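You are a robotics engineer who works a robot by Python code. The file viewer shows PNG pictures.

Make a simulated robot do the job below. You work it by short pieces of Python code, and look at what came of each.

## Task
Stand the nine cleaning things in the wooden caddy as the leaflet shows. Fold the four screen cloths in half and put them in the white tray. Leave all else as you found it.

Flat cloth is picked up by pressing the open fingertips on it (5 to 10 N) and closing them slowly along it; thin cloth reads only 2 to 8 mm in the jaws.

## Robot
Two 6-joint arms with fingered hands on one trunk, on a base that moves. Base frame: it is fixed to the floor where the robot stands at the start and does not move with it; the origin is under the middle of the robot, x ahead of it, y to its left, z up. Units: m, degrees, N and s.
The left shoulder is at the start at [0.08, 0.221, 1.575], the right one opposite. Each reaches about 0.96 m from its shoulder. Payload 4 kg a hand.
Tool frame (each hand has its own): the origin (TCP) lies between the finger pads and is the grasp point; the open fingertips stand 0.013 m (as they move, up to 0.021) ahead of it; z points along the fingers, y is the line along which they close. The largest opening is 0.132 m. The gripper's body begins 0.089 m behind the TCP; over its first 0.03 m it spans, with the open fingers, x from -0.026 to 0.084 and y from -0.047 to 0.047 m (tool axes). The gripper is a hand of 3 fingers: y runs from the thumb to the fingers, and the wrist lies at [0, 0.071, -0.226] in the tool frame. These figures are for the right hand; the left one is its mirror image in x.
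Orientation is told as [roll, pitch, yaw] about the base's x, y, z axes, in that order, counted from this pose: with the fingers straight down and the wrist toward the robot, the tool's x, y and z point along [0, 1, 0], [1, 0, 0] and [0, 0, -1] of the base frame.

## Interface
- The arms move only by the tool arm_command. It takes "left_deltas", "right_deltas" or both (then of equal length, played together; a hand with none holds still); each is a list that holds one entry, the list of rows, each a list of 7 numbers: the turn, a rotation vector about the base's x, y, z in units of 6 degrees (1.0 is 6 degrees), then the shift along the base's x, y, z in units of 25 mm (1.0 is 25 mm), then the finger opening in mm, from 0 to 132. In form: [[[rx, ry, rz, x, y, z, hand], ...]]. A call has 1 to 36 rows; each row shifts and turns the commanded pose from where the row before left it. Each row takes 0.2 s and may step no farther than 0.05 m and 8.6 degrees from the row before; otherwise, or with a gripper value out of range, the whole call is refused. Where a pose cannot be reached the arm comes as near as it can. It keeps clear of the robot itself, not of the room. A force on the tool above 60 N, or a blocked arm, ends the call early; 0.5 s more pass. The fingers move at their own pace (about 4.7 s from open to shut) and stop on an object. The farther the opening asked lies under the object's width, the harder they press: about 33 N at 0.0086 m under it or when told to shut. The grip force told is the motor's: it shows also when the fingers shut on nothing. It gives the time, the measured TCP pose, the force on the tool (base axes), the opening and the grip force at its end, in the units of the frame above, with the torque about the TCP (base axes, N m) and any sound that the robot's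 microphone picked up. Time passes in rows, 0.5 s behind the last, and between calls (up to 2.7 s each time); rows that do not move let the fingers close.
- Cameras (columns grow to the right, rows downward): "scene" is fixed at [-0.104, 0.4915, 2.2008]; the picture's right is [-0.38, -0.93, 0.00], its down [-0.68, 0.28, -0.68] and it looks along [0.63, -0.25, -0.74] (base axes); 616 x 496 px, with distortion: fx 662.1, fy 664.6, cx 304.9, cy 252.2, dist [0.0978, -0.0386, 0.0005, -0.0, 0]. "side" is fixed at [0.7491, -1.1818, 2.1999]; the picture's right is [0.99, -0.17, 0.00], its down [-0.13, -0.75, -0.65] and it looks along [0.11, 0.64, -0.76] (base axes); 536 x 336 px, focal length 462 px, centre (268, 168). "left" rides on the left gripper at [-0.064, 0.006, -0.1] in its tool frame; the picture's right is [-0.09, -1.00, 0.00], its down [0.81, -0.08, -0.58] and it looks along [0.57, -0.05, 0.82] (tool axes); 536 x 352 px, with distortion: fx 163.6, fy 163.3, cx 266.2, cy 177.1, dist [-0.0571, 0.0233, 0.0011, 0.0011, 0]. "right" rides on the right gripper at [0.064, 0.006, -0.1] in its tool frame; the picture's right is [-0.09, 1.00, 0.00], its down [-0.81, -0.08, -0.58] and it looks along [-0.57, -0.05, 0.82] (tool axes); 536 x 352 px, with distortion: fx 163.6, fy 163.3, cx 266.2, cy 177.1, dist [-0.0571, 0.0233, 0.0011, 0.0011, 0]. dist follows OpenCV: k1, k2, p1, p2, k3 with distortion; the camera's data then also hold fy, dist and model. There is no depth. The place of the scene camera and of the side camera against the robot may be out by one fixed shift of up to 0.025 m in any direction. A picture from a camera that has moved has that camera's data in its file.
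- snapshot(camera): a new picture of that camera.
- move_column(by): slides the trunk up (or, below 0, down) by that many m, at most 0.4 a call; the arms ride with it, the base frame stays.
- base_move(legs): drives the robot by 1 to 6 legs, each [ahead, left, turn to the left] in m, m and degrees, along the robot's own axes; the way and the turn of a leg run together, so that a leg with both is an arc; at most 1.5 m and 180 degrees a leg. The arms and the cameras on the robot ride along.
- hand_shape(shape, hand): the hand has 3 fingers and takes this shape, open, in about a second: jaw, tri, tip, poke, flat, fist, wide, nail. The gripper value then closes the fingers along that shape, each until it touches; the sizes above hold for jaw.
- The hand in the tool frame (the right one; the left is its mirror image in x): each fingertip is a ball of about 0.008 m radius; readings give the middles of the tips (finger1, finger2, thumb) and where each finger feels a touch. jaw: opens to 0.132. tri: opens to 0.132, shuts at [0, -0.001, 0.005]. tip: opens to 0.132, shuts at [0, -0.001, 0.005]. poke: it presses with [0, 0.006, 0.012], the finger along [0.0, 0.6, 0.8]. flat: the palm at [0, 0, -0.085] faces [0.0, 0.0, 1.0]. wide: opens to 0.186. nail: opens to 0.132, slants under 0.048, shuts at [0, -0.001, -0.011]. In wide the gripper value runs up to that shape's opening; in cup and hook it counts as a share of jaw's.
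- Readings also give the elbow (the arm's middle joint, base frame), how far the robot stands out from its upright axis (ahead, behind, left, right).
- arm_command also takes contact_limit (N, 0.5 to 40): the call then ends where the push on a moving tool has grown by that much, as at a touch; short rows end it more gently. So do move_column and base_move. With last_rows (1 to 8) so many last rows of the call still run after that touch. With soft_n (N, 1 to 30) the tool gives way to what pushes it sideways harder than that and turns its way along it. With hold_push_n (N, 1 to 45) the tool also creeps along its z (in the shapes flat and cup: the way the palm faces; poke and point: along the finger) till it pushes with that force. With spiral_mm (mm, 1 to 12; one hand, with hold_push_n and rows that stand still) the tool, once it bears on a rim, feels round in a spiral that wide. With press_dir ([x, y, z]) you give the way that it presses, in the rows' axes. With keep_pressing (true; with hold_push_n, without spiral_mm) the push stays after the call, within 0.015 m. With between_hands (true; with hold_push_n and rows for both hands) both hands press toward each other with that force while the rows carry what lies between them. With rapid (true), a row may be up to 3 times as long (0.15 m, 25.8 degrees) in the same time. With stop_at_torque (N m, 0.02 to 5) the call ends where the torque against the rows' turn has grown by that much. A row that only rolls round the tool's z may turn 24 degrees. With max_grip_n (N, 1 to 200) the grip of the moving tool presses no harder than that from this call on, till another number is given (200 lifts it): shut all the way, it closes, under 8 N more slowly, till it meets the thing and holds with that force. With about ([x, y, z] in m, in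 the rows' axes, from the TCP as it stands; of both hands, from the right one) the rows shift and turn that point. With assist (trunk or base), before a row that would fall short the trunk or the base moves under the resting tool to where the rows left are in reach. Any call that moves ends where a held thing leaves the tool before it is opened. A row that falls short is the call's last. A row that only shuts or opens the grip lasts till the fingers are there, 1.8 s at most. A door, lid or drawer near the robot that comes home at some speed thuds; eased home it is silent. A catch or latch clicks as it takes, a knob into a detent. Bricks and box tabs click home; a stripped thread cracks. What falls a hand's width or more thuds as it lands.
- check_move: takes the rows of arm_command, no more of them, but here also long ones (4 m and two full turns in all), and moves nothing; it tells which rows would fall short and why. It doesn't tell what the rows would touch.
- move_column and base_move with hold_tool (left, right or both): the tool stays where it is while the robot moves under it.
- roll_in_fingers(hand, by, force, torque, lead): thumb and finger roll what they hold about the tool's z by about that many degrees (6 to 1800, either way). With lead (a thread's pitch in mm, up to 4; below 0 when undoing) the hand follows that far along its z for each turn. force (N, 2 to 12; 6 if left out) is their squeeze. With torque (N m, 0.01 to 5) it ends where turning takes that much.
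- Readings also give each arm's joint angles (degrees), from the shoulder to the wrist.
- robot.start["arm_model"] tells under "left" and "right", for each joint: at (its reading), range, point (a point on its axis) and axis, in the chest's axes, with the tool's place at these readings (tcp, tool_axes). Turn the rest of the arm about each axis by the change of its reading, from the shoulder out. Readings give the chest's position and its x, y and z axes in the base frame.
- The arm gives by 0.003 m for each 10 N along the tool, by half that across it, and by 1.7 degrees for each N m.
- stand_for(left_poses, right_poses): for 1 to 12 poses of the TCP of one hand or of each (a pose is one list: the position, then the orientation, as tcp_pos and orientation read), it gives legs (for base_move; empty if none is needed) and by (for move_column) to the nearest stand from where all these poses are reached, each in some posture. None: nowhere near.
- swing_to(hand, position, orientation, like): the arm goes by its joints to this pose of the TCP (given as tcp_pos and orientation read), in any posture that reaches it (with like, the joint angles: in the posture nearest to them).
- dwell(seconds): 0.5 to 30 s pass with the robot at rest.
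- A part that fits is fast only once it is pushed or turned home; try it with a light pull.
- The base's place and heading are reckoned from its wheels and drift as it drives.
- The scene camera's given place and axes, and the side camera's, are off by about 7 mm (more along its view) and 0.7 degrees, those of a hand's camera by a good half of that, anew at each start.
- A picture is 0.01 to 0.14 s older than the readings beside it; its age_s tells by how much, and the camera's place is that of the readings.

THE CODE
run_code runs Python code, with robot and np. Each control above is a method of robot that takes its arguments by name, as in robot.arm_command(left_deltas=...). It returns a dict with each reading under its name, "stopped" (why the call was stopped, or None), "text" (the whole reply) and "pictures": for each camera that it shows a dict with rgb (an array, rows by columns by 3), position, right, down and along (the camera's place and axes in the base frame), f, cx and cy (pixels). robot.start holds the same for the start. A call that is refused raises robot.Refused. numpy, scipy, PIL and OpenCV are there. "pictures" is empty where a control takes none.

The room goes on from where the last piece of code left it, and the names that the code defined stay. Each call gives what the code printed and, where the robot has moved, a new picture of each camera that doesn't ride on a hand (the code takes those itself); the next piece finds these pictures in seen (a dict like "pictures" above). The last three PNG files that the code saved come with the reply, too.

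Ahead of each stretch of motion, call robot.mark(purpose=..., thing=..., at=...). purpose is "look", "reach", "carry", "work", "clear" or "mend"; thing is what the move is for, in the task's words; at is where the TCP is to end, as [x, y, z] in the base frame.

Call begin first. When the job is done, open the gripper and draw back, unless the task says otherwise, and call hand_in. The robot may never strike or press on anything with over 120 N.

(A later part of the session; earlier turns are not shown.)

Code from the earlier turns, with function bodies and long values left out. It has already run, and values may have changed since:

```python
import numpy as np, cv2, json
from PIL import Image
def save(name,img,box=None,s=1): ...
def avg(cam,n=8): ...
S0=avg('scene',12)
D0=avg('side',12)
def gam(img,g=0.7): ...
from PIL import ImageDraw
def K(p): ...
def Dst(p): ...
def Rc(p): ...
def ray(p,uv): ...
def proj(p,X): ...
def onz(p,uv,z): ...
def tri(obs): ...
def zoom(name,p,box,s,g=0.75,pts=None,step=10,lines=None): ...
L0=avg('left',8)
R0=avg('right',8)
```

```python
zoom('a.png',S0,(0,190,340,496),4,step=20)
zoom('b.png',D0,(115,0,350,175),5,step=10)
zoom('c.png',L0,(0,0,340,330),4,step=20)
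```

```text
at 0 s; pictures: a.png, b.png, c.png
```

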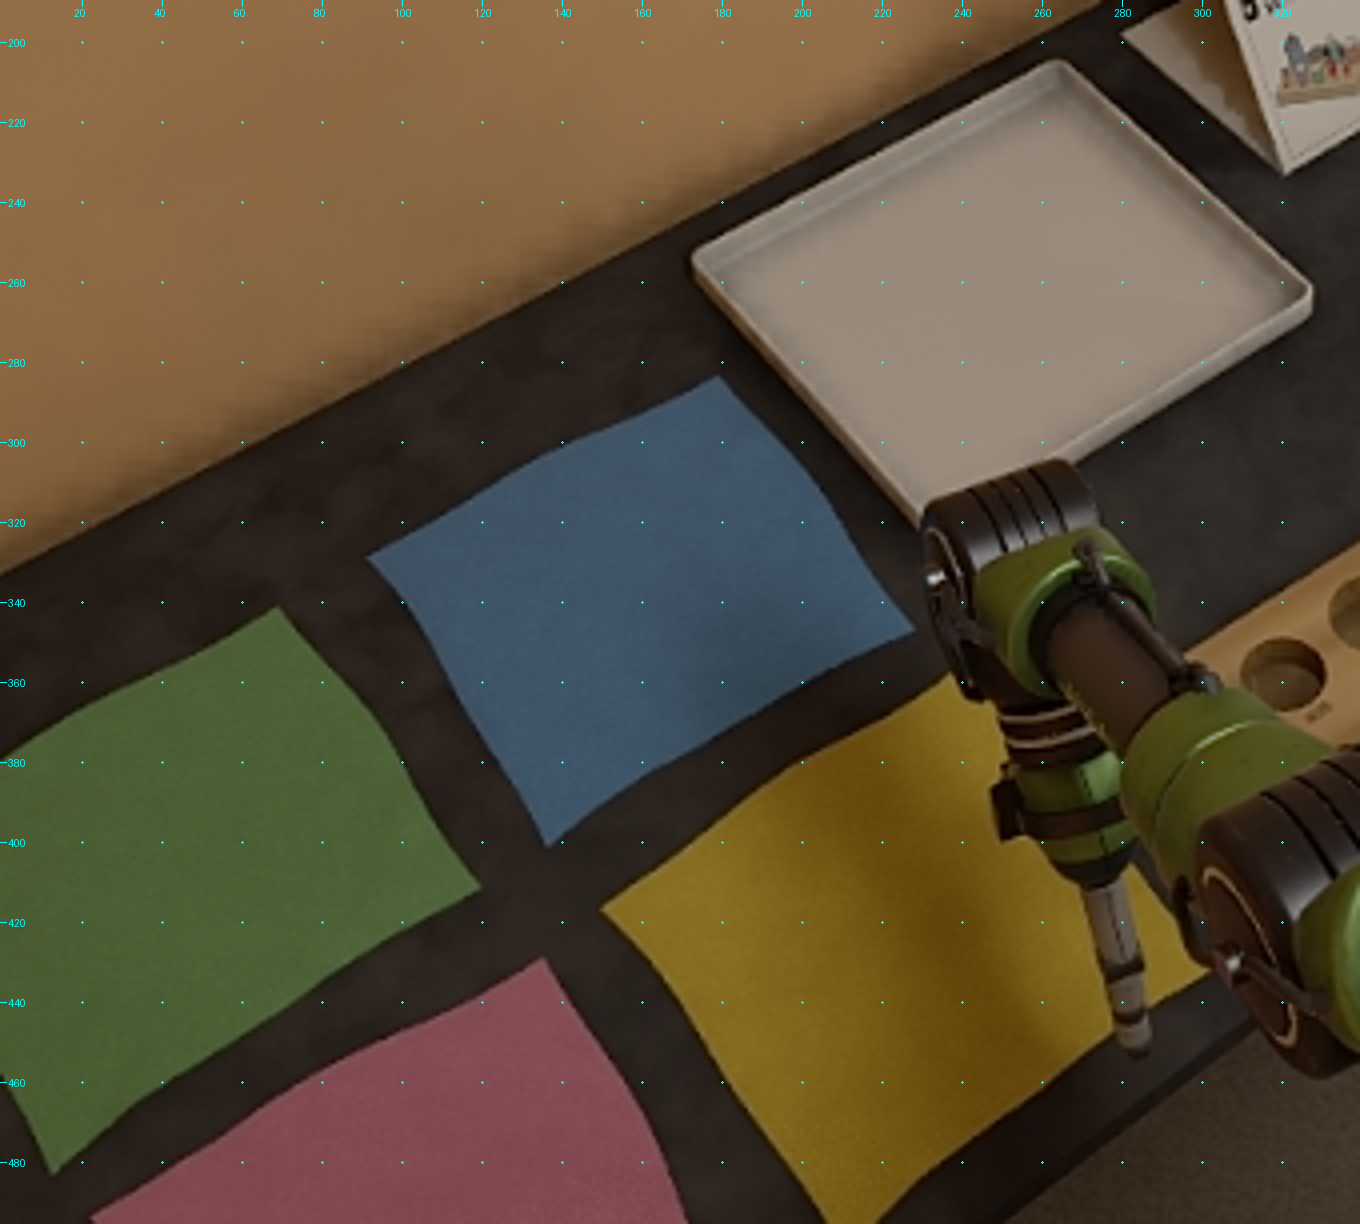

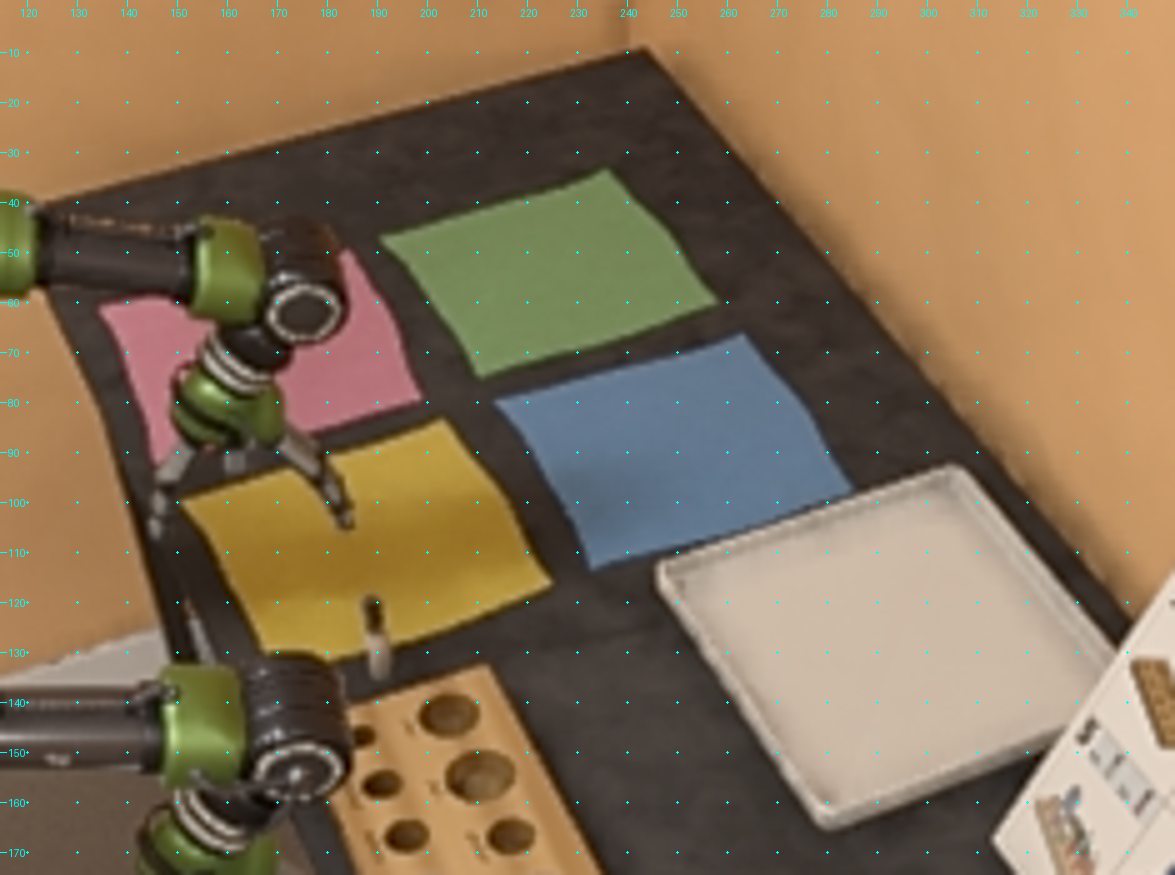

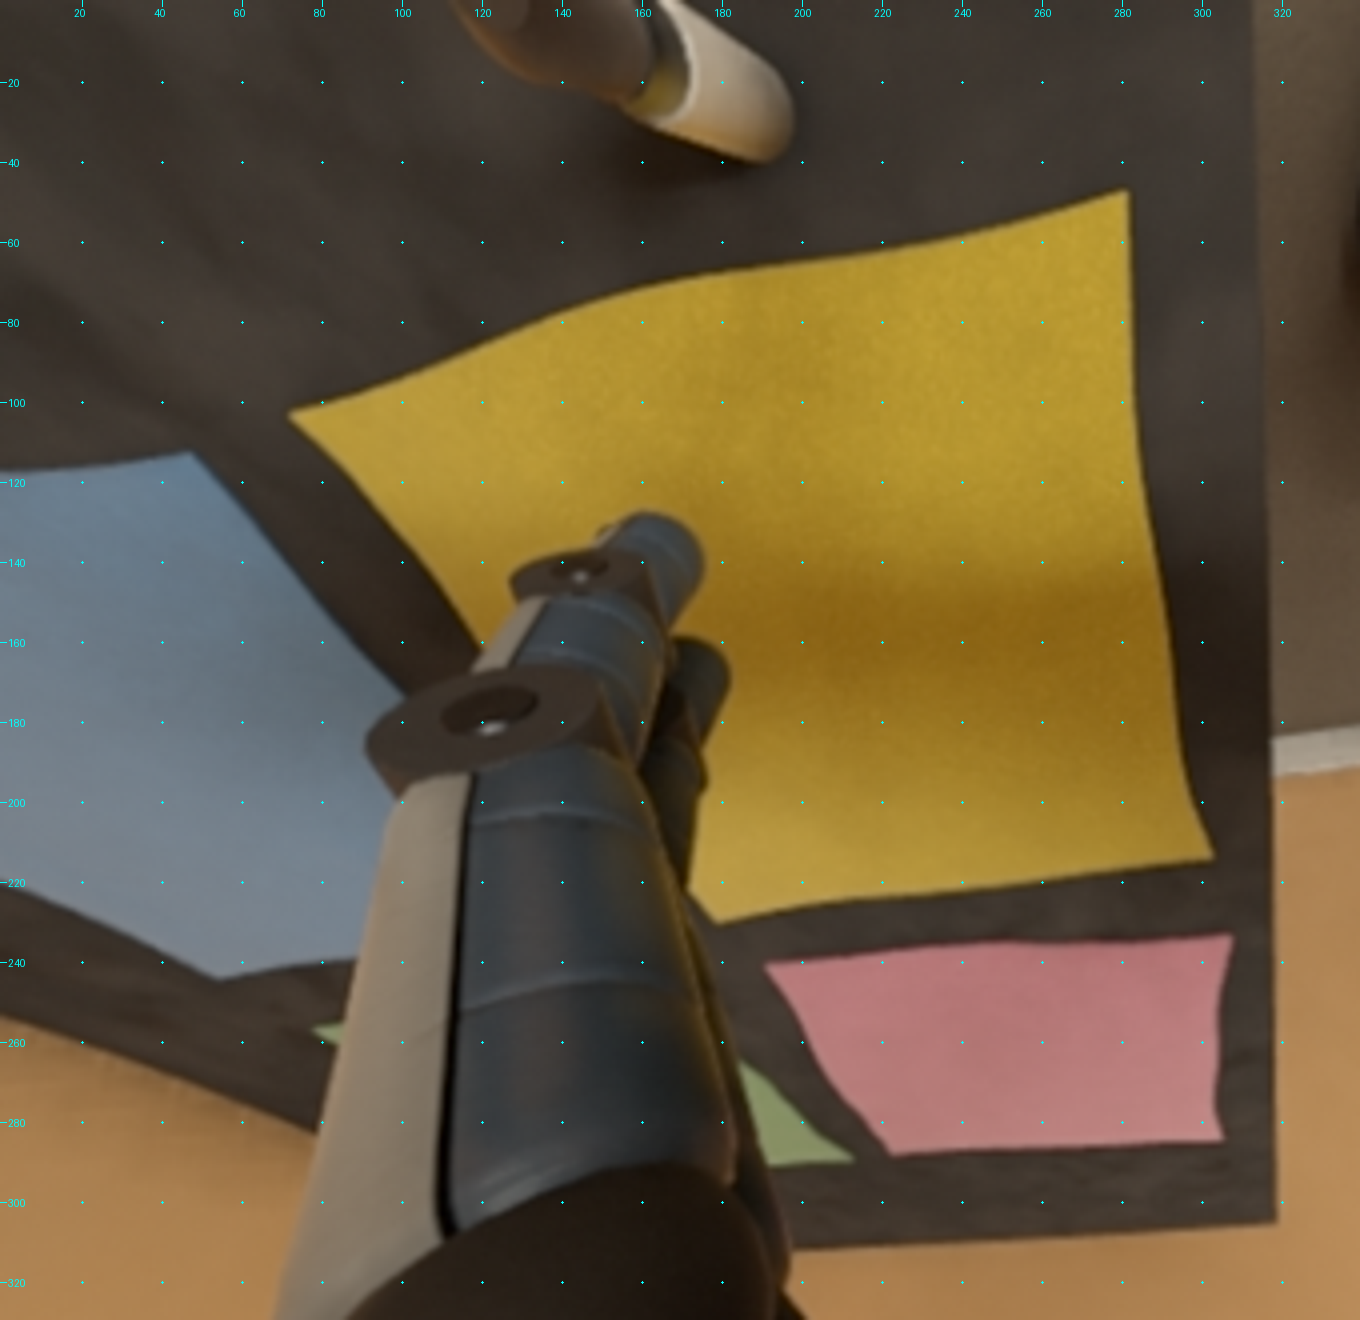

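```python
from scipy.optimize import least_squares
from scipy.spatial.transform import Rotation as Rot
R0T=np.array([[0,1,0],[1,0,0],[0,0,-1.]]).T
def Rtool(o): return Rot.from_euler('xyz',o,degrees=True).as_matrix()@R0T
views={'S':(S0,'scene'),'D':(D0,'side'),'L0':(L0,'left'),'R0':(R0,'right')}
OBS=[]
def add(v,d,sig):
    for k,uv in d.items(): OBS.append((v,k,np.array(uv,float),sig))
add('S',dict(h_red=(384.75,316),h_teal=(364.75,328.9),h_yellow=(343.5,343),h_blue=(320.25,358),h_white=(407,333.4),h_pink=(391.5,343.9),h_green=(374.1,355.75),h_purple=(355.6,368),c_fr=(385.1,295.9),c_nr=(429.25,337),t_cnr=(427.6,345.1),
 red=(499.25,215.1),green=(503.4,255),purple=(401.6,228.5),teal=(430.75,263.6),blue=(397.6,243.3),
 t_bfr=(179.5,283.25),t_bfl=(91.25,328.75),t_bnl=(136.5,401.25),t_bnr=(228.25,347),t_gfr=(69.25,340.75),t_gnr=(120,411.25),t_gnl=(12.5,483.25),t_yfl=(149.5,416.75),t_pfr=(135.5,428.75),t_pfl=(22,493.75)),0.4)
add('D',dict(h_blue=(204.3,142.5),h_yellow=(210.5,154.7),h_teal=(216.7,166.7),h_red=(223,179),h_orange=(187,146.8),h_purple=(190.9,156.4),h_green=(195.9,166.7),h_pink=(200.6,176.9),h_white=(205.2,186.8),c_fr=(239.6,182.5),c_nr=(198.4,197.9),t_cnr=(199.3,203.4),c_fl=(212,131.9),
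 red=(286.9,265.5),green=(246.4,256.75),purple=(289.4,197.25),teal=(242.25,196.6),blue=(264.1,179.25),
 t_bfl=(263.3,66.1),t_bnl=(213.5,79.5),t_bnr=(232.7,113.5),t_gfl=(236.3,33.1),t_gnl=(190.5,46.9),t_gnr=(210.5,75.1),t_gfr=(257.9,59.9),t_yfl=(203.3,83.1),t_yfr=(225.1,115.9),t_ynl=(150.7,99.5),t_pfr=(199.1,79.3),t_pnl=(134.3,61.1),t_pfl=(184.3,49.5)),0.4)
add('L0',dict(t_yfr=(71.5,102.75),t_ynr=(281.75,46.75),t_ynl=(303.25,214),t_yfl=(178.75,230.5),t_bnr=(47.5,112.5),t_bfl=(54,244.5),t_pfr=(190.5,240.5),t_pnr=(307.75,233.25),t_pnl=(305.75,284.5),t_pfl=(222.25,288.5),t_gfr=(77.25,256.75),t_gnl=(213.25,289.25),t_tablenl=(319,305.25)),0.6)
add('R0',dict(h_white=(425.5,48.2),c_nr=(374.8,106.8),t_cnr=(358.8,100.2),red=(474.5,294.5)),0.7)
st=robot.start
FIX={}
for h in['left','right']:
    for i,n in enumerate(['f1','f2','th']):
        FIX[h+n]=np.array(st[h+'_tcp_pos'])+Rtool(st[h+'_orientation'])@np.array(st[h+'_fingertips'][i])
add('S',dict(leftth=(283.3,449.5)),1.0); add('D',dict(leftth=(145.9,104.9),leftf1=(183.5,103.5)),1.0)
CAL={c:np.zeros(6) for c in['scene','side','left','right']}
def cor(p,cam,c=None):
    c=CAL[cam] if c is None else c
    q=dict(p); M=Rc(p); q['position']=np.array(p['position'])+M.T@c[3:]
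    M2=Rot.from_rotvec(c[:3]).as_matrix()@M; q['right'],q['down'],q['along']=M2; return q
PT={}
def BA(verbose=True):
    global ZT,ZC
    names=sorted({k for _,k,_,_ in OBS if k not in FIX}); cams=list(CAL)
    x0=[CAL[c] for c in cams]+[[0.80,0.83,0,0,0]]
    for n in names:
        if n in PT: x0.append(PT[n]); continue
        ob=[(views[v][0],uv) for v,k,uv,_ in OBS if k==n]
        x0.append(tri(ob)[0] if len(ob)>1 else onz(ob[0][0],ob[0][1],0.8))
    x0=np.concatenate(x0)
    byv={v:[(k,uv,s) for vv,k,uv,s in OBS if vv==v] for v in views}
    def f(x,det=False):
        C={c:x[6*i:6*i+6] for i,c in enumerate(cams)}; zt,zc=x[24:26]; sh=x[26:29]
        X=dict(zip(names,x[29:].reshape(-1,3))); X.update(FIX); r=[]
        for v,ob in byv.items():
            if not ob: continue
            q=cor(views[v][0],views[v][1],C[views[v][1]])
            e=proj(q,[X[k] for k,_,_ in ob])-np.array([uv for _,uv,_ in ob])
            if det: print(v,'rms',np.sqrt((e**2).mean()).round(2),{k:ee.round(1).tolist() for (k,_,s),ee in zip(ob,e) if np.abs(ee).max()>1.8*s})
            r.append((e/np.array([s for _,_,s in ob])[:,None]).ravel())
        for c in cams:
            if c in('scene','side'):
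                M=Rc(views['S' if c=='scene' else 'D'][0]); r+= [C[c][:3]/np.radians(0.6),(C[c][3:]-M@sh)/np.array([.006,.006,.01])]
            else: r+=[C[c][:3]/np.radians(0.35),C[c][3:]/0.003]
        r.append(sh/0.013)
        r.append([(X[n][2]-zt)/0.001 for n in names if n.startswith('t_')])
        r.append([(X[n][2]-zc)/0.0003 for n in names if n[:2] in('h_','c_')])
        return np.concatenate(r)
    s=least_squares(f,x0,x_scale=0.01,loss='soft_l1'); x=s.x
    for i,c in enumerate(cams): CAL[c]=x[6*i:6*i+6]
    ZT,ZC=x[24:26]; PT.update(dict(zip(names,x[29:].reshape(-1,3))))
    cov=np.linalg.pinv(s.jac.T@s.jac); sd=np.sqrt(np.diag(cov))
    if verbose:
        f(x,True); print('ZT',ZT,sd[24],'ZC',ZC,sd[25],'shift',x[26:29])
        for c in cams: print(c,np.degrees(CAL[c][:3]).round(2),(CAL[c][3:]*1000).round(1))
        for i,n in enumerate(names): print(n,PT[n].round(4),(sd[29+3*i:32+3*i]*1000).round(1))
np.set_printoptions(suppress=True,linewidth=160)
BA()
```

```text
S rms 0.12 {}
D rms 0.22 {}
L0 rms 0.16 {}
R0 rms 0.13 {}
ZT 0.8019860580470223 0.003267875952945549 ZC 0.8364185136887009 0.0030173548828013167 shift [-0.00099674 -0.00319414 -0.01730013]
scene [ 0.02 -0.17  0.1 ] [ 3.  10.7 23.4]
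side [-0.   -0.02 -0.15] [-3.1 14.6 11.9]
left [-0.07  0.23  0.12] [-2.4  2.7  7.3]
right [ 0.29 -0.15  0.09] [1.3 5.1 1.8]
blue [ 0.9006 -0.1838  0.925 ] [3.3 3.6 3.5]
c_fl [0.7422 0.1684 0.8364] [2.7 3.4 3. ]
c_fr [ 0.8182 -0.1147  0.8364] [2.9 3.3 3. ]
c_nr [ 0.6631 -0.1572  0.8364] [2.3 3.3 3. ]
green [ 0.7991 -0.448   0.8754] [3.4 4.7 3.8]
h_blue [0.7065 0.1143 0.8364] [2.2 2.4 3. ]
h_green [ 0.6644 -0.0078  0.8364] [2.2 2.7 3. ]
h_orange [0.6367 0.1022 0.8364] [2.5 3.3 3. ]
h_pink [ 0.6789 -0.0619  0.8364] [2.3 2.9 3. ]
h_purple [0.6496 0.0479 0.8364] [2.2 2.6 3. ]
h_red [ 0.7604 -0.0852  0.8364] [2.6 3.1 3. ]
h_teal [ 0.7432 -0.0211  0.8364] [2.5 2.8 3. ]
h_white [ 0.6925 -0.1115  0.8364] [2.4 3.  3. ]
h_yellow [0.7249 0.0449 0.8364] [2.3 2.6 3. ]
purple [ 0.9807 -0.2433  0.8809] [3.8 3.9 3.8]
red [ 0.9179 -0.509   0.8917] [3.9 5.1 3.9]
t_bfl [1.0256 0.6049 0.802 ] [4.7 4.6 3.4]
t_bfr [1.0872 0.3627 0.802 ] [5.  3.6 3.4]
t_bnl [0.7801 0.5443 0.8021] [3.1 3.7 3.4]
t_bnr [0.8423 0.3033 0.8018] [3.1 2.8 3.3]
t_cnr [ 0.6625 -0.1572  0.8019] [2.4 3.3 3.3]
t_gfl [0.9326 0.9028 0.802 ] [4.9 7.5 3.4]
t_gfr [1.0093 0.6602 0.8018] [4.7 4.9 3.4]
t_gnl [0.6902 0.8202 0.802 ] [3.3 5.6 3.4]
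t_gnr [0.7695 0.5838 0.8017] [3.1 3.9 3.4]
t_pfl [0.6594 0.8045 0.8024] [3.2 5.4 3.4]
t_pfr [0.7134 0.5605 0.8015] [2.8 3.7 3.3]
t_pnl [0.4123 0.7514 0.8021] [3.3 5.8 3.4]
t_pnr [0.4662 0.5076 0.802 ] [2.9 4.3 3.4]
t_tablenl [0.3215 0.9235 0.802 ] [ 5.6 11.   3.4]
t_yfl [0.7304 0.5256 0.8021] [2.8 3.5 3.3]
t_yfr [0.807  0.2882 0.8023] [2.9 2.8 3.4]
t_ynl [0.4888 0.4518 0.8021] [2.6 3.7 3.4]
t_ynr [0.563  0.2138 0.802 ] [2.3 2.6 3.4]
teal [ 0.8164 -0.2359  0.9121] [3.  3.7 3.5]
at 0 s; pictures: none, as the robot has not moved
```

```python
Sc=cor(S0,'scene'); Dc=cor(D0,'side'); Lc=cor(L0,'left'); Rcc=cor(R0,'right')
from scipy.ndimage import map_coordinates, gaussian_filter
def circ(c,r,z,n=48):
    a=np.linspace(0,2*np.pi,n+1); return np.c_[c[0]+r*np.cos(a),c[1]+r*np.sin(a),np.full(n+1,z)]
def samp(img,uv): return np.stack([map_coordinates(img[...,k],[uv[:,1],uv[:,0]],order=1,mode='nearest') for k in range(3)],1)
def holefit(p,c,r,z,w=0.004,it=2,skip=None,thr=8):
    img=np.asarray(p.get('f32',p['rgb']),float); c=np.array(c[:2],float)
    for _ in range(it):
        E=[];UV=[]
        for a in np.linspace(0,2*np.pi,72,endpoint=False):
            rr=np.linspace(r-w,r+w,41); X=np.c_[c[0]+rr*np.cos(a),c[1]+rr*np.sin(a),np.full(41,z)]
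            uv=proj(p,X)
            if uv.min()<1 or uv[:,0].max()>img.shape[1]-2 or uv[:,1].max()>img.shape[0]-2: continue
            s=samp(img,uv)[:,0]; g=gaussian_filter(np.gradient(s),2); k=np.argmax(g)
            if 2<k<38 and s[-1]-s[0]>thr:
                gg=np.clip(g-0.5*g[k],0,None); kk=(gg*np.arange(41)).sum()/gg.sum(); rk=r-w+2*w*kk/40
                E.append([c[0]+rk*np.cos(a),c[1]+rk*np.sin(a)])
        E=np.array(E)
        if len(E)<15: return None
        s=least_squares(lambda x:np.linalg.norm(E-x[:2],axis=1)-x[2],[c[0],c[1],r],loss='cauchy',f_scale=0.0004); c=s.x[:2]; r=s.x[2]
    return c,r,np.median(np.abs(s.fun)),len(E)
HR=dict(blue=.025,yellow=.029,teal=.02,red=.023,orange=.014,purple=.017,green=.018,pink=.013,white=.01)
for n in HR:
    for p in (Sc,Dc):
        o=holefit(p,PT['h_'+n],HR[n],ZC,w=0.006,it=3)
        print(n,o and (o[0].round(4),round(o[1]*2000,1),round(o[2]*1000,2),o[3]))
print('yellow top',onz(Sc,(446.75,186.1),0.862),'orange',tri([(Sc,(483.5,197)),(Rcc,(524,293))]))
B={ # xy, list of (r, z0, z1) over table
'blue':[PT['blue'][:2],[(.023,0,.105),(.010,.105,.123)]],
'teal':[PT['teal'][:2],[(.018,0,.085),(.010,.085,.110)]],
'red':[PT['red'][:2],[(.021,0,.078),(.020,.078,.090)]],
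'green':[PT['green'][:2],[(.0165,0,.062),(.016,.062,.073)]],
'purple':[PT['purple'][:2],[(.015,0,.068),(.014,.068,.079)]],
'yellow':[onz(Sc,(446.75,186.1),0.862)[:2],[(.028,0,.048),(.025,.048,.06)]],
'orange':[onz(Dc,(313.7,277.7),ZT)[:2],[(.013,0,.06),(.005,.06,.08)]],
'pink':[onz(Dc,(218.4,227.5),ZT)[:2],[(.011,0,.05),(.010,.05,.08)]],
'white':[onz(Dc,(190.4,133.3),ZT)[:2],[(.008,0,.05),(.007,.05,.08)]]}
def blines(p,names=None):
    L=[]
    for n,(c,parts) in B.items():
        if names and n not in names: continue
        for r,a,b in parts:
            L+=[proj(p,circ(c,r,ZT+a)),proj(p,circ(c,r,ZT+b))]
    return L
for n in B: print(n,B[n][0].round(4))
zoom('a.png',Sc,(375,170,525,325),8,lines=blines(Sc),step=0)
zoom('b.png',Dc,(180,110,355,295),7,lines=blines(Dc),step=0)
zoom('c.png',Rcc,(380,100,536,320),5,lines=blines(Rcc,['red','teal','orange','yellow','green','pink']),step=0)
```

```text
blue (array([0.7062, 0.1143]), np.float64(51.5), np.float64(0.26), 61)
blue (array([0.7065, 0.1131]), np.float64(49.5), np.float64(0.36), 72)
yellow (array([0.725 , 0.0451]), np.float64(57.5), np.float64(0.27), 72)
yellow (array([0.7253, 0.0443]), np.float64(55.8), np.float64(0.42), 72)
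teal (array([ 0.7432, -0.0215]), np.float64(39.6), np.float64(0.18), 72)
teal (array([ 0.7429, -0.022 ]), np.float64(37.4), np.float64(0.34), 72)
red (array([ 0.7603, -0.085 ]), np.float64(45.2), np.float64(0.21), 72)
red (array([ 0.7604, -0.0855]), np.float64(43.5), np.float64(0.34), 72)
orange (array([0.6322, 0.1016]), np.float64(33.0), np.float64(0.53), 26)
orange (array([0.6341, 0.1019]), np.float64(26.2), np.float64(0.34), 45)
purple (array([0.6489, 0.0481]), np.float64(33.6), np.float64(0.25), 53)
purple (array([0.6493, 0.0479]), np.float64(31.4), np.float64(0.29), 72)
green (array([ 0.6641, -0.0077]), np.float64(36.6), np.float64(0.21), 72)
green (array([ 0.6647, -0.0083]), np.float64(34.6), np.float64(0.29), 72)
pink (array([ 0.6787, -0.0617]), np.float64(24.7), np.float64(0.2), 72)
pink (array([ 0.6788, -0.0612]), np.float64(22.1), np.float64(0.29), 72)
white (array([ 0.6923, -0.1118]), np.float64(20.1), np.float64(0.23), 72)
white (array([ 0.6923, -0.1118]), np.float64(17.9), np.float64(0.2), 72)
yellow top [ 1.10222714 -0.45806487  0.862     ] orange (array([ 1.00426217, -0.51583134,  0.88238723]), [0.0002, 0.0002])
blue [ 0.9006 -0.1838]
teal [ 0.8164 -0.2359]
red [ 0.9179 -0.509 ]
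green [ 0.7991 -0.448 ]
purple [ 0.9807 -0.2433]
yellow [ 1.1022 -0.4581]
orange [ 1.0082 -0.5197]
pink [ 0.7213 -0.2742]
white [0.6523 0.2102]
at 0 s; pictures: a.png, b.png, c.png
```

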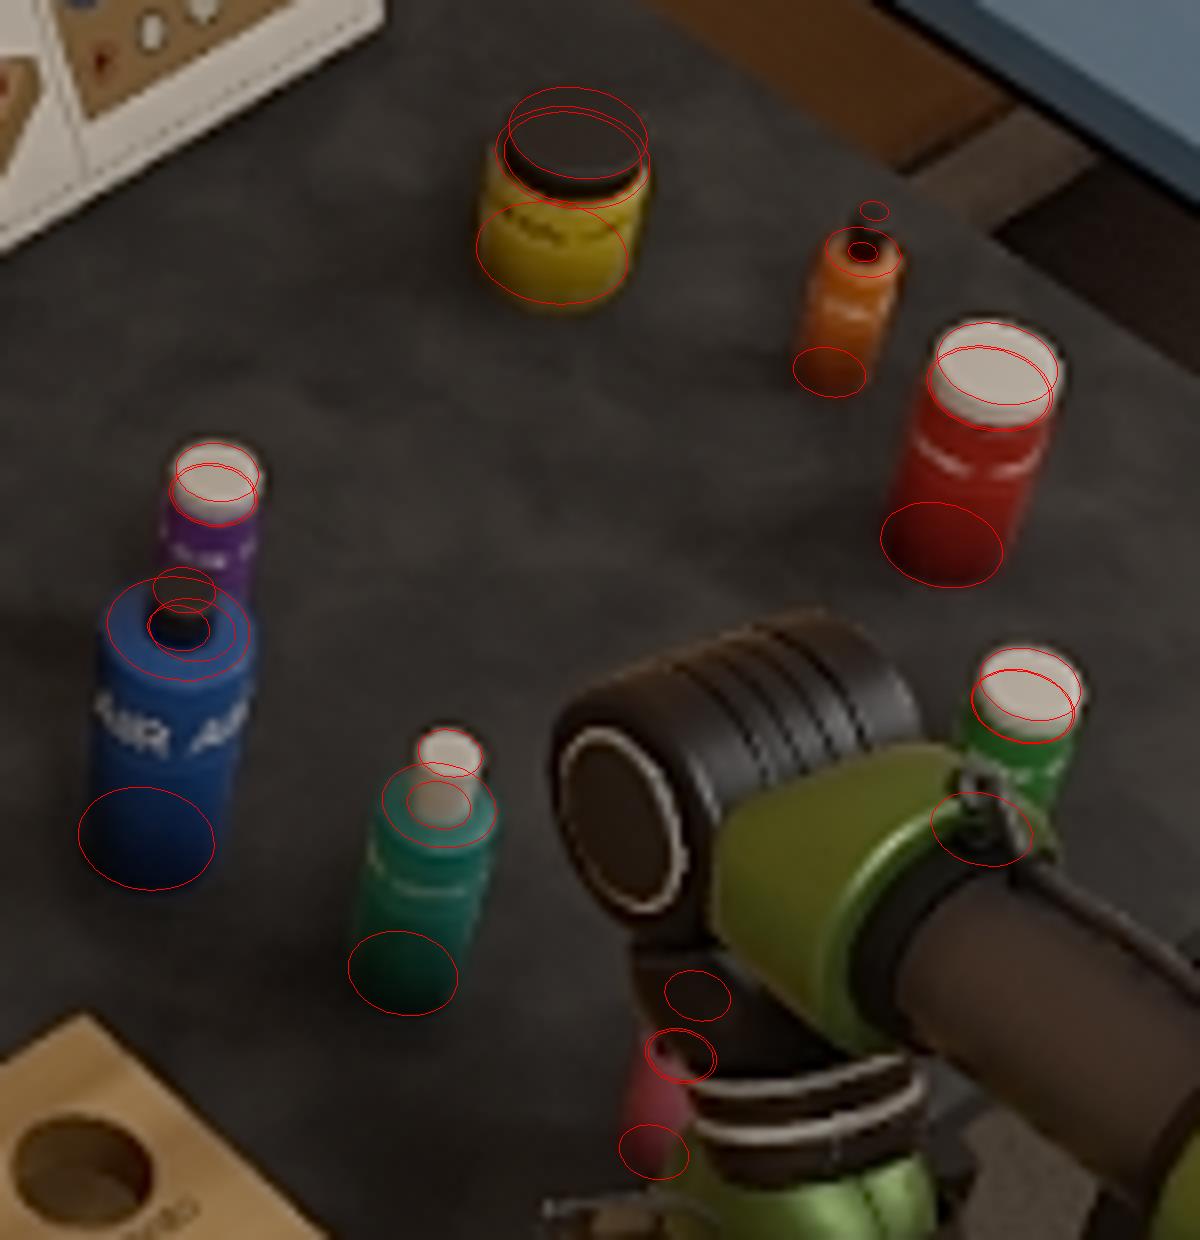

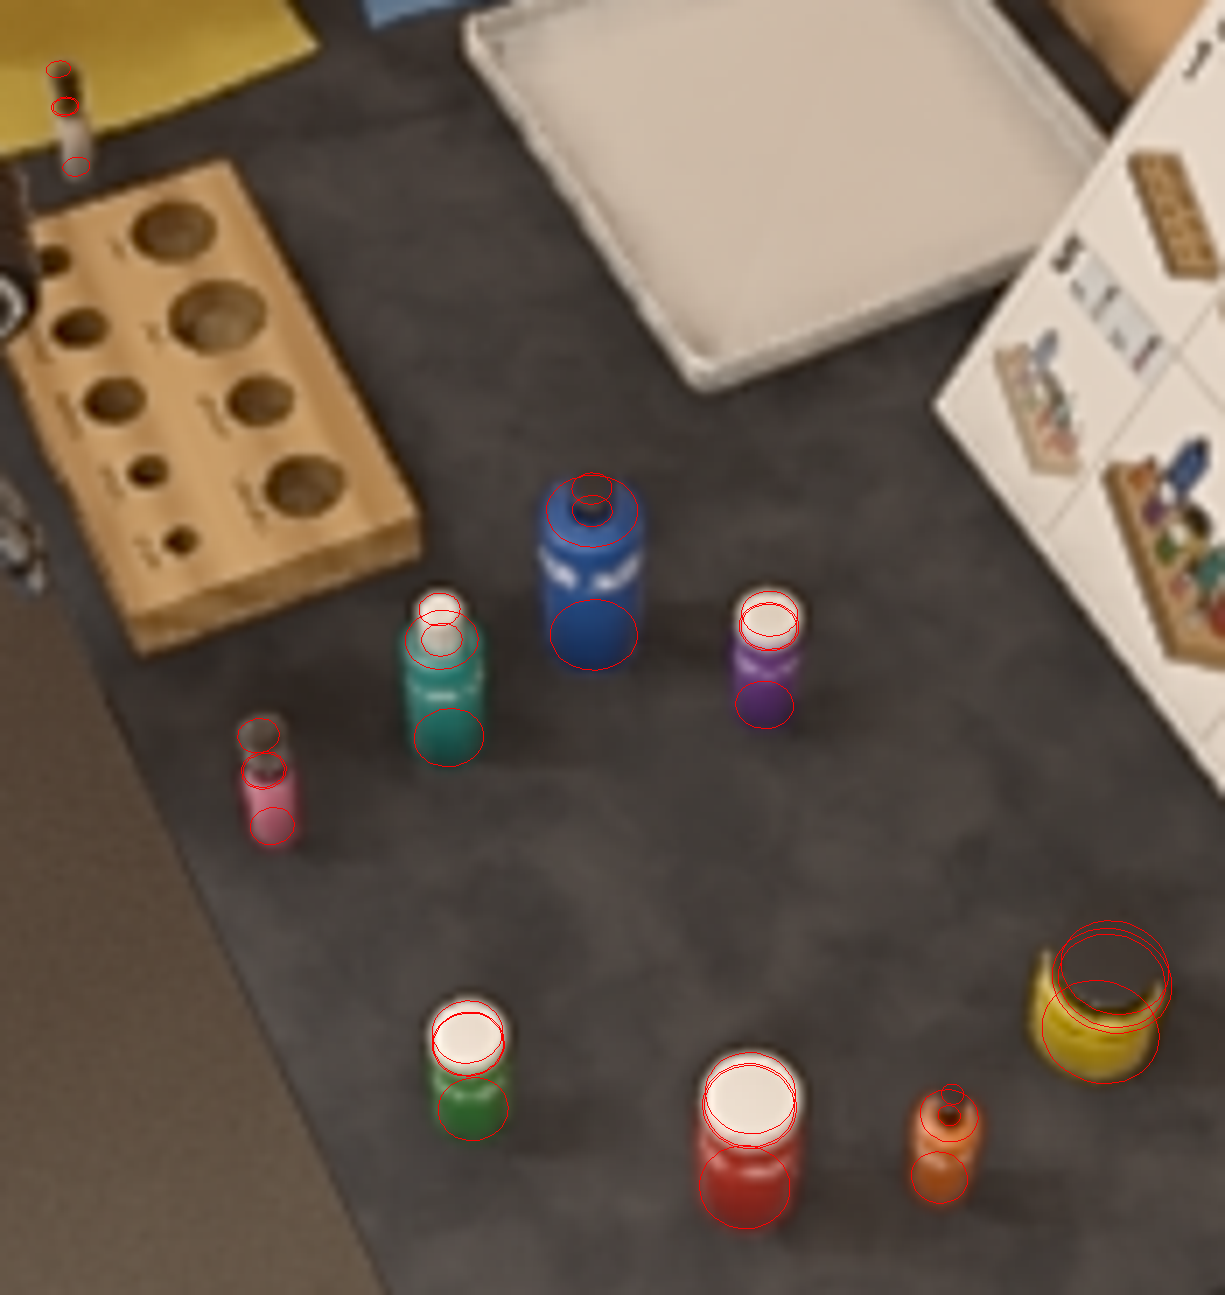

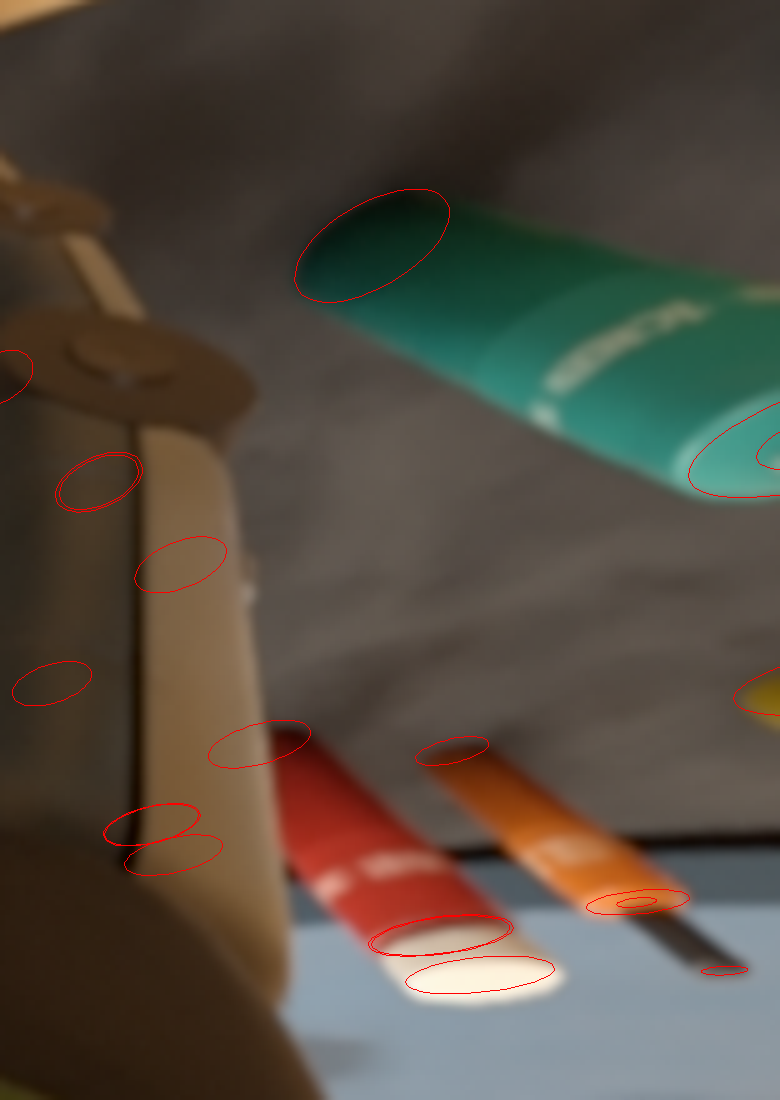

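```python
AM=robot.start['arm_model']
JI=[0,1,3,4,5,6]
def rv(a,t):
    Kx=np.array([[0,-a[2],a[1]],[a[2],0,-a[0]],[-a[1],a[0],0]]); return np.eye(3)+np.sin(t)*Kx+(1-np.cos(t))*Kx@Kx
_A={h:(np.array(AM[h]['at']),np.array(AM[h]['point']),[np.array(a)/max(np.linalg.norm(a),1e-9) for a in AM[h]['axis']],np.array(AM[h]['tcp']),np.array(AM[h]['tool_axes']).T,np.array(AM[h]['range'])[JI]) for h in AM}
def fk(h,q):
    at,pt,ax,tcp,TA,rg=_A[h]; R=np.eye(3); t=np.zeros(3); P=[];Z=[]
    for k,i in enumerate(JI):
        P.append(R@pt[i]+t); Z.append(R@ax[i])
        Ri=rv(ax[i],np.radians(q[k]-at[i])); t=R@(pt[i]-Ri@pt[i])+t; R=R@Ri
    return R@tcp+t,R@TA,np.array(P),np.array(Z)
def ik(h,p,R,q0,n=60):
    q=np.array(q0,float); rg=_A[h][5]
    for _ in range(n):
        x,Rx,P,Z=fk(h,q); e=np.r_[p-x,0.3*Rot.from_matrix(R@Rx.T).as_rotvec()]
        if np.linalg.norm(e)<1e-4: break
        J=np.vstack([np.cross(Z,x-P).T,0.3*Z.T]); dq=J.T@np.linalg.solve(J@J.T+1e-4*np.eye(6),e)
        dq=np.degrees(dq); dq*=min(1,15/np.abs(dq).max()); q=np.clip(q+dq,rg[:,0],rg[:,1])
    return q,np.linalg.norm(e),min((q-rg[:,0]).min(),(rg[:,1]-q).min()),P
def Rz(d): return Rot.from_euler('z',d,degrees=True).as_matrix()
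def tochest(stand,p,R):  # stand = x,y,heading,chest z
    M=Rz(stand[2]); return M.T@(np.array(p)-np.array([stand[0],stand[1],stand[3]]))-np.array([0.004,0.002,0]),M.T@R
TH=np.degrees(np.arctan2(*(PT['h_red']-PT['h_blue'])[[0,1]]*[1,-1])); print('caddy heading',TH)
T=Rz(15.0)
def vu(p): return (T.T@np.r_[p[0],p[1],0])[:2]
def xy(v,u): return (T@np.array([v,u,0]))[:2]
B['yellow'][0]=np.array([1.0968,-0.4575]); B['orange'][0]=np.array([1.0070,-0.5197]); B['white'][0]=np.array([0.6530,0.2100])
for n in B: print(n,vu(B[n][0]).round(3),vu(PT['h_'+n]).round(3))
for n in PT:
    if n[:2] in('t_','c_'): print(n,vu(PT[n]).round(3))
for nm,p,uvs,z in [('tray',Sc,[(264,203.5),(171.5,253.5),(328,261.5)],ZT+.02),('tray',Dc,[(245.5,112.5),(305.5,92),(279,163)],ZT+.02),('leaflet',Sc,[(321,233),(422.5,172.5),(280,198)],ZT),('edge',Sc,[(380,392),(440,351),(0,333),(250,202)],ZT),('table',Dc,[(243.5,9),(445,249),(256,335),(123,41)],ZT)]:
    print(nm,[vu(onz(p,uv,z)).round(3).tolist() for uv in uvs])
print('leaflet top',[ (vu(X).round(3),X[2].round(3)) for X in [tri([(Sc,(287,135)),(Dc,(355,106.2))])[0],tri([(Sc,(398,79)),(Dc,(432,188.8))])[0]]])
zoom('a.png',Dc,(0,130,300,336),4,step=20)
zoom('b.png',Sc,(400,100,616,400),4,step=20,g=0.55)
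```

```text
caddy heading 15.11918169114776
blue [ 0.822 -0.411] [ 0.712 -0.072]
teal [ 0.728 -0.439] [ 0.712 -0.213]
red [ 0.755 -0.729] [ 0.712 -0.279]
green [ 0.656 -0.64 ] [ 0.64 -0.18]
purple [ 0.884 -0.489] [ 0.64  -0.122]
yellow [ 0.941 -0.726] [ 0.712 -0.144]
orange [ 0.838 -0.763] [ 0.641 -0.066]
pink [ 0.626 -0.452] [ 0.64  -0.235]
white [0.685 0.034] [ 0.64  -0.287]
c_fl [ 0.761 -0.029]
c_fr [ 0.761 -0.323]
c_nr [ 0.6   -0.324]
t_bfl [1.147 0.319]
t_bfr [1.144 0.069]
t_bnl [0.894 0.324]
t_bnr [0.892 0.075]
t_cnr [ 0.599 -0.323]
t_gfl [1.134 0.631]
t_gfr [1.146 0.376]
t_gnl [0.879 0.614]
t_gnr [0.894 0.365]
t_pfl [0.845 0.606]
t_pfr [0.834 0.357]
t_pnl [0.593 0.619]
t_pnr [0.582 0.37 ]
t_tablenl [0.55  0.809]
t_yfl [0.842 0.319]
t_yfr [0.854 0.069]
t_ynl [0.589 0.31 ]
t_ynr [0.599 0.061]
tray [[1.245, -0.278], [1.234, 0.039], [0.951, -0.287]]
tray [[0.936, 0.034], [1.232, 0.045], [0.942, -0.285]]
leaflet [[1.063, -0.351], [1.079, -0.769], [1.254, -0.342]]
edge [[0.572, -0.142], [0.569, -0.336], [1.271, 0.5], [1.294, -0.259]]
table [[1.258, 0.829], [1.296, -0.856], [0.593, -0.856], [0.582, 0.809]]
leaflet top [(array([ 1.212, -0.343]), np.float64(1.063)), (array([ 1.228, -0.762]), np.float64(1.064))]
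at 0 s; pictures: a.png, b.png
```

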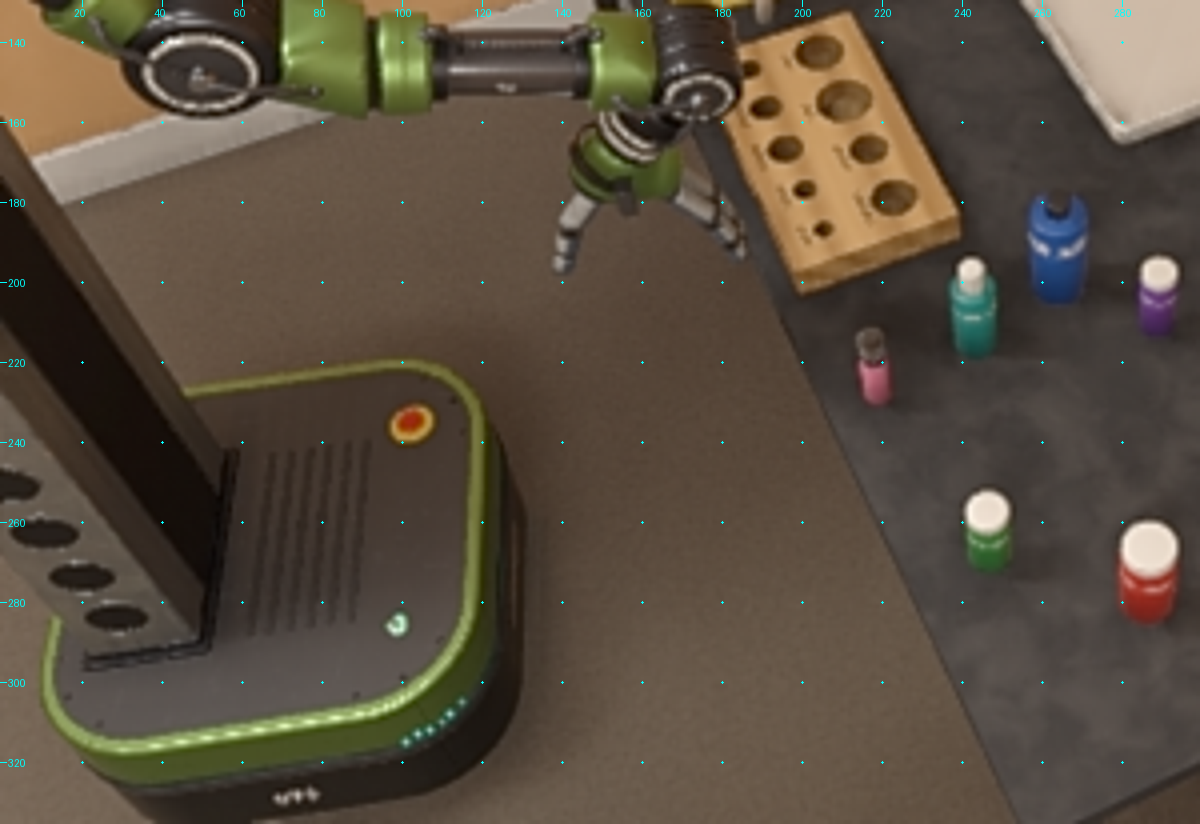

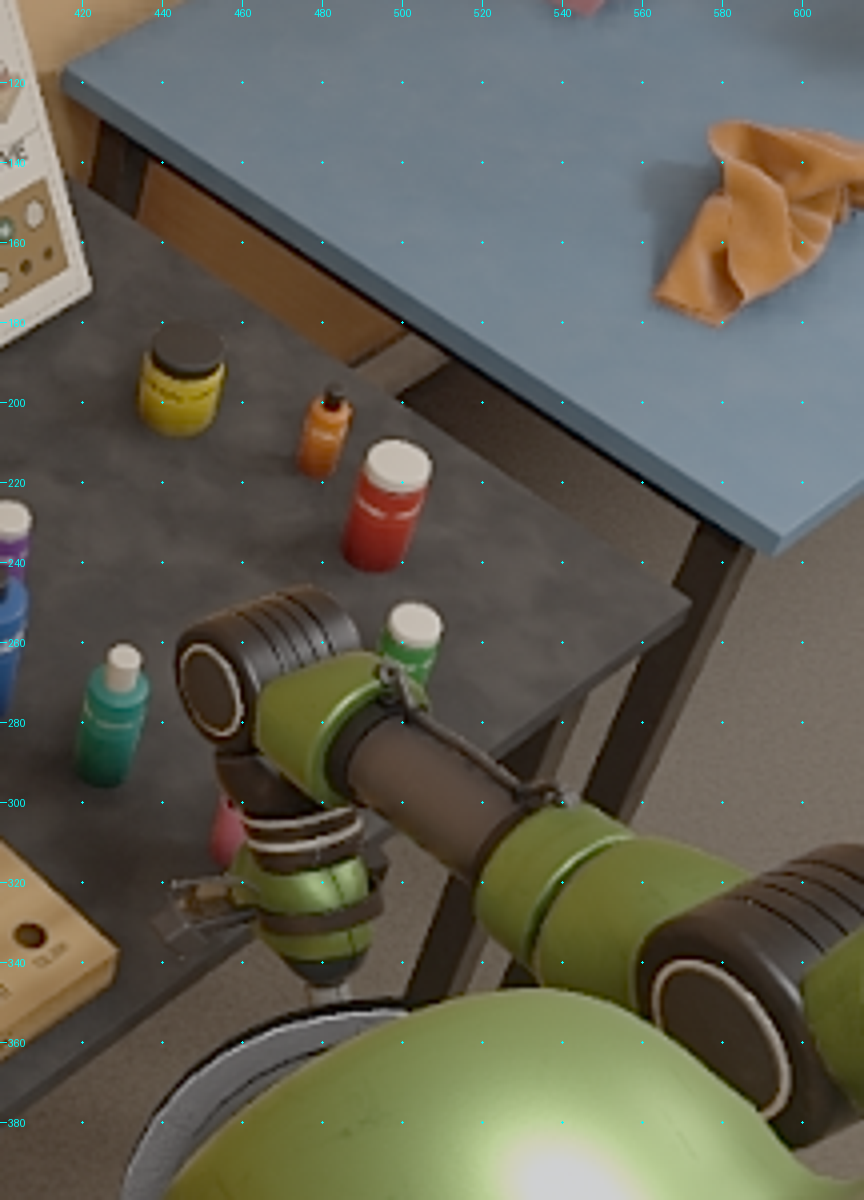

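```python
def seeds(h,yaw):
    s=1 if h=='left' else -1
    return [[0,30,50,a,b,c] for a,b,c in[(0,-100,0),(40,-80,60),(-40,-80,-60),(40,-80,-60),(-40,-80,60),(40,-50,130),(-40,-50,-130),(40,-50,-130),(-40,-50,130)]]
def best(h,stand,p,o):
    pc,R=tochest(stand,p,Rtool(o)); out=None
    for s in seeds(h,o[2]):
        q,e,m,P=ik(h,pc,R,s,40)
        if e<5e-4 and q[4]<0 and (out is None or m>out[1]): out=(q,m,P)
        if out is not None and out[1]>5: break
    return out
yaws=[-135,-120,-90,-60,-30,0,30,60,90,120,135]
for sv,su,sz in[(0.27,-0.27,1.45),(0.27,-0.27,1.35),(0.32,-0.27,1.45)]:
    stand=[*xy(sv,su),15,sz]; print(sv,su,sz,yaws)
    for n,p in [(n,[*B[n][0],0.86]) for n in['yellow','orange','green','blue','pink']]+[('h_'+n,[*PT['h_'+n][:2],z]) for n,z in[('blue',.9),('red',.87),('orange',.87),('white',.87),('white',1.0)]]:
        print(n.ljust(9),[ (lambda b:'  -' if b is None else '%3d'%b[1])(best('right',stand,p,[0,0,15+y])) for y in yaws])
```

```text
0.27 -0.27 1.45 [-135, -120, -90, -60, -30, 0, 30, 60, 90, 120, 135]
yellow    [' 26', '  -', '  -', '  -', '  -', '  -', '  -', '  -', ' 25', ' 44', ' 27']
orange    [' 31', ' 24', ' 12', ' 10', '  -', '  -', ' 11', ' 23', ' 39', ' 32', ' 13']
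green     [' 23', ' 13', '  -', '  -', '  -', '  -', '  -', '  8', ' 27', ' 34', ' 18']
blue      [' 37', ' 39', ' 22', '  5', '  -', '  -', '  -', '  -', ' 11', ' 28', ' 37']
pink      [' 27', ' 29', ' 14', '  -', '  -', '  -', '  -', '  -', '  5', ' 24', ' 29']
h_blue    ['  -', '  6', ' 40', ' 27', ' 11', '  -', '  -', '  -', '  -', '  7', ' 15']
h_red     [' 11', ' 30', ' 30', ' 12', '  -', '  -', '  -', '  -', '  -', ' 12', ' 21']
h_orange  ['  6', '  -', ' 35', ' 32', ' 15', '  1', '  -', '  -', '  -', '  5', ' 12']
h_white   ['  6', ' 26', ' 32', ' 13', '  -', '  -', '  -', '  -', '  -', '  7', ' 16']
h_white   ['  2', ' 16', ' 14', '  -', '  -', '  -', '  -', '  -', '  -', '  -', '  0']
0.27 -0.27 1.35 [-135, -120, -90, -60, -30, 0, 30, 60, 90, 120, 135]
yellow    [' 31', ' 24', ' 15', '  -', '  -', '  -', '  -', ' 17', ' 30', ' 36', ' 19']
orange    [' 18', ' 10', '  -', '  -', '  -', '  -', '  -', ' 10', ' 26', ' 26', '  9']
green     [' 10', '  0', '  -', '  -', '  -', '  -', '  -', '  -', ' 14', ' 20', ' 13']
blue      [' 29', ' 26', '  9', '  -', '  -', '  -', '  -', '  -', '  -', ' 16', ' 24']
pink      [' 12', ' 14', '  1', '  -', '  -', '  -', '  -', '  -', '  -', ' 11', ' 14']
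h_blue    ['  -', '  3', ' 29', ' 15', '  -', '  -', '  -', '  -', '  -', '  -', '  3']
h_red     ['  8', ' 23', ' 17', '  0', '  -', '  -', '  -', '  -', '  -', '  0', '  8']
h_orange  ['  3', '  -', ' 28', ' 19', '  3', '  -', '  -', '  -', '  -', '  -', '  0']
h_white   ['  3', ' 19', ' 18', '  0', '  -', '  -', '  -', '  -', '  -', '  -', '  3']
h_white   ['  -', '  6', '  -', '  -', '  -', '  -', '  -', '  -', '  -', '  -', '  -']
0.32 -0.27 1.45 [-135, -120, -90, -60, -30, 0, 30, 60, 90, 120, 135]
yellow    [' 38', ' 31', '  -', '  -', '  -', '  -', '  -', ' 26', ' 39', ' 40', ' 22']
orange    [' 26', ' 18', '  4', '  -', '  -', '  -', '  5', ' 20', ' 37', ' 28', '  9']
green     [' 19', '  9', '  -', '  -', '  -', '  -', '  -', ' 10', ' 30', ' 29', ' 14']
blue      [' 36', ' 38', ' 20', '  3', '  -', '  -', '  -', '  -', '  8', ' 25', ' 35']
pink      [' 23', ' 24', ' 15', '  -', '  -', '  -', '  -', '  -', '  3', ' 23', ' 24']
h_blue    ['  2', '  0', ' 35', ' 27', ' 10', '  -', '  -', '  -', '  -', '  2', ' 10']
h_red     ['  7', ' 26', ' 32', ' 13', '  -', '  -', '  -', '  -', '  -', '  8', ' 17']
h_orange  [' 12', '  -', ' 29', ' 33', ' 16', '  0', '  -', '  -', '  -', '  0', '  7']
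h_white   ['  -', ' 20', ' 31', ' 15', '  -', '  -', '  -', '  -', '  -', '  3', ' 12']
h_white   ['  -', ' 10', ' 13', '  -', '  -', '  -', '  -', '  -', '  -', '  -', '  -']
at 0 s; pictures: none, as the robot has not moved
```

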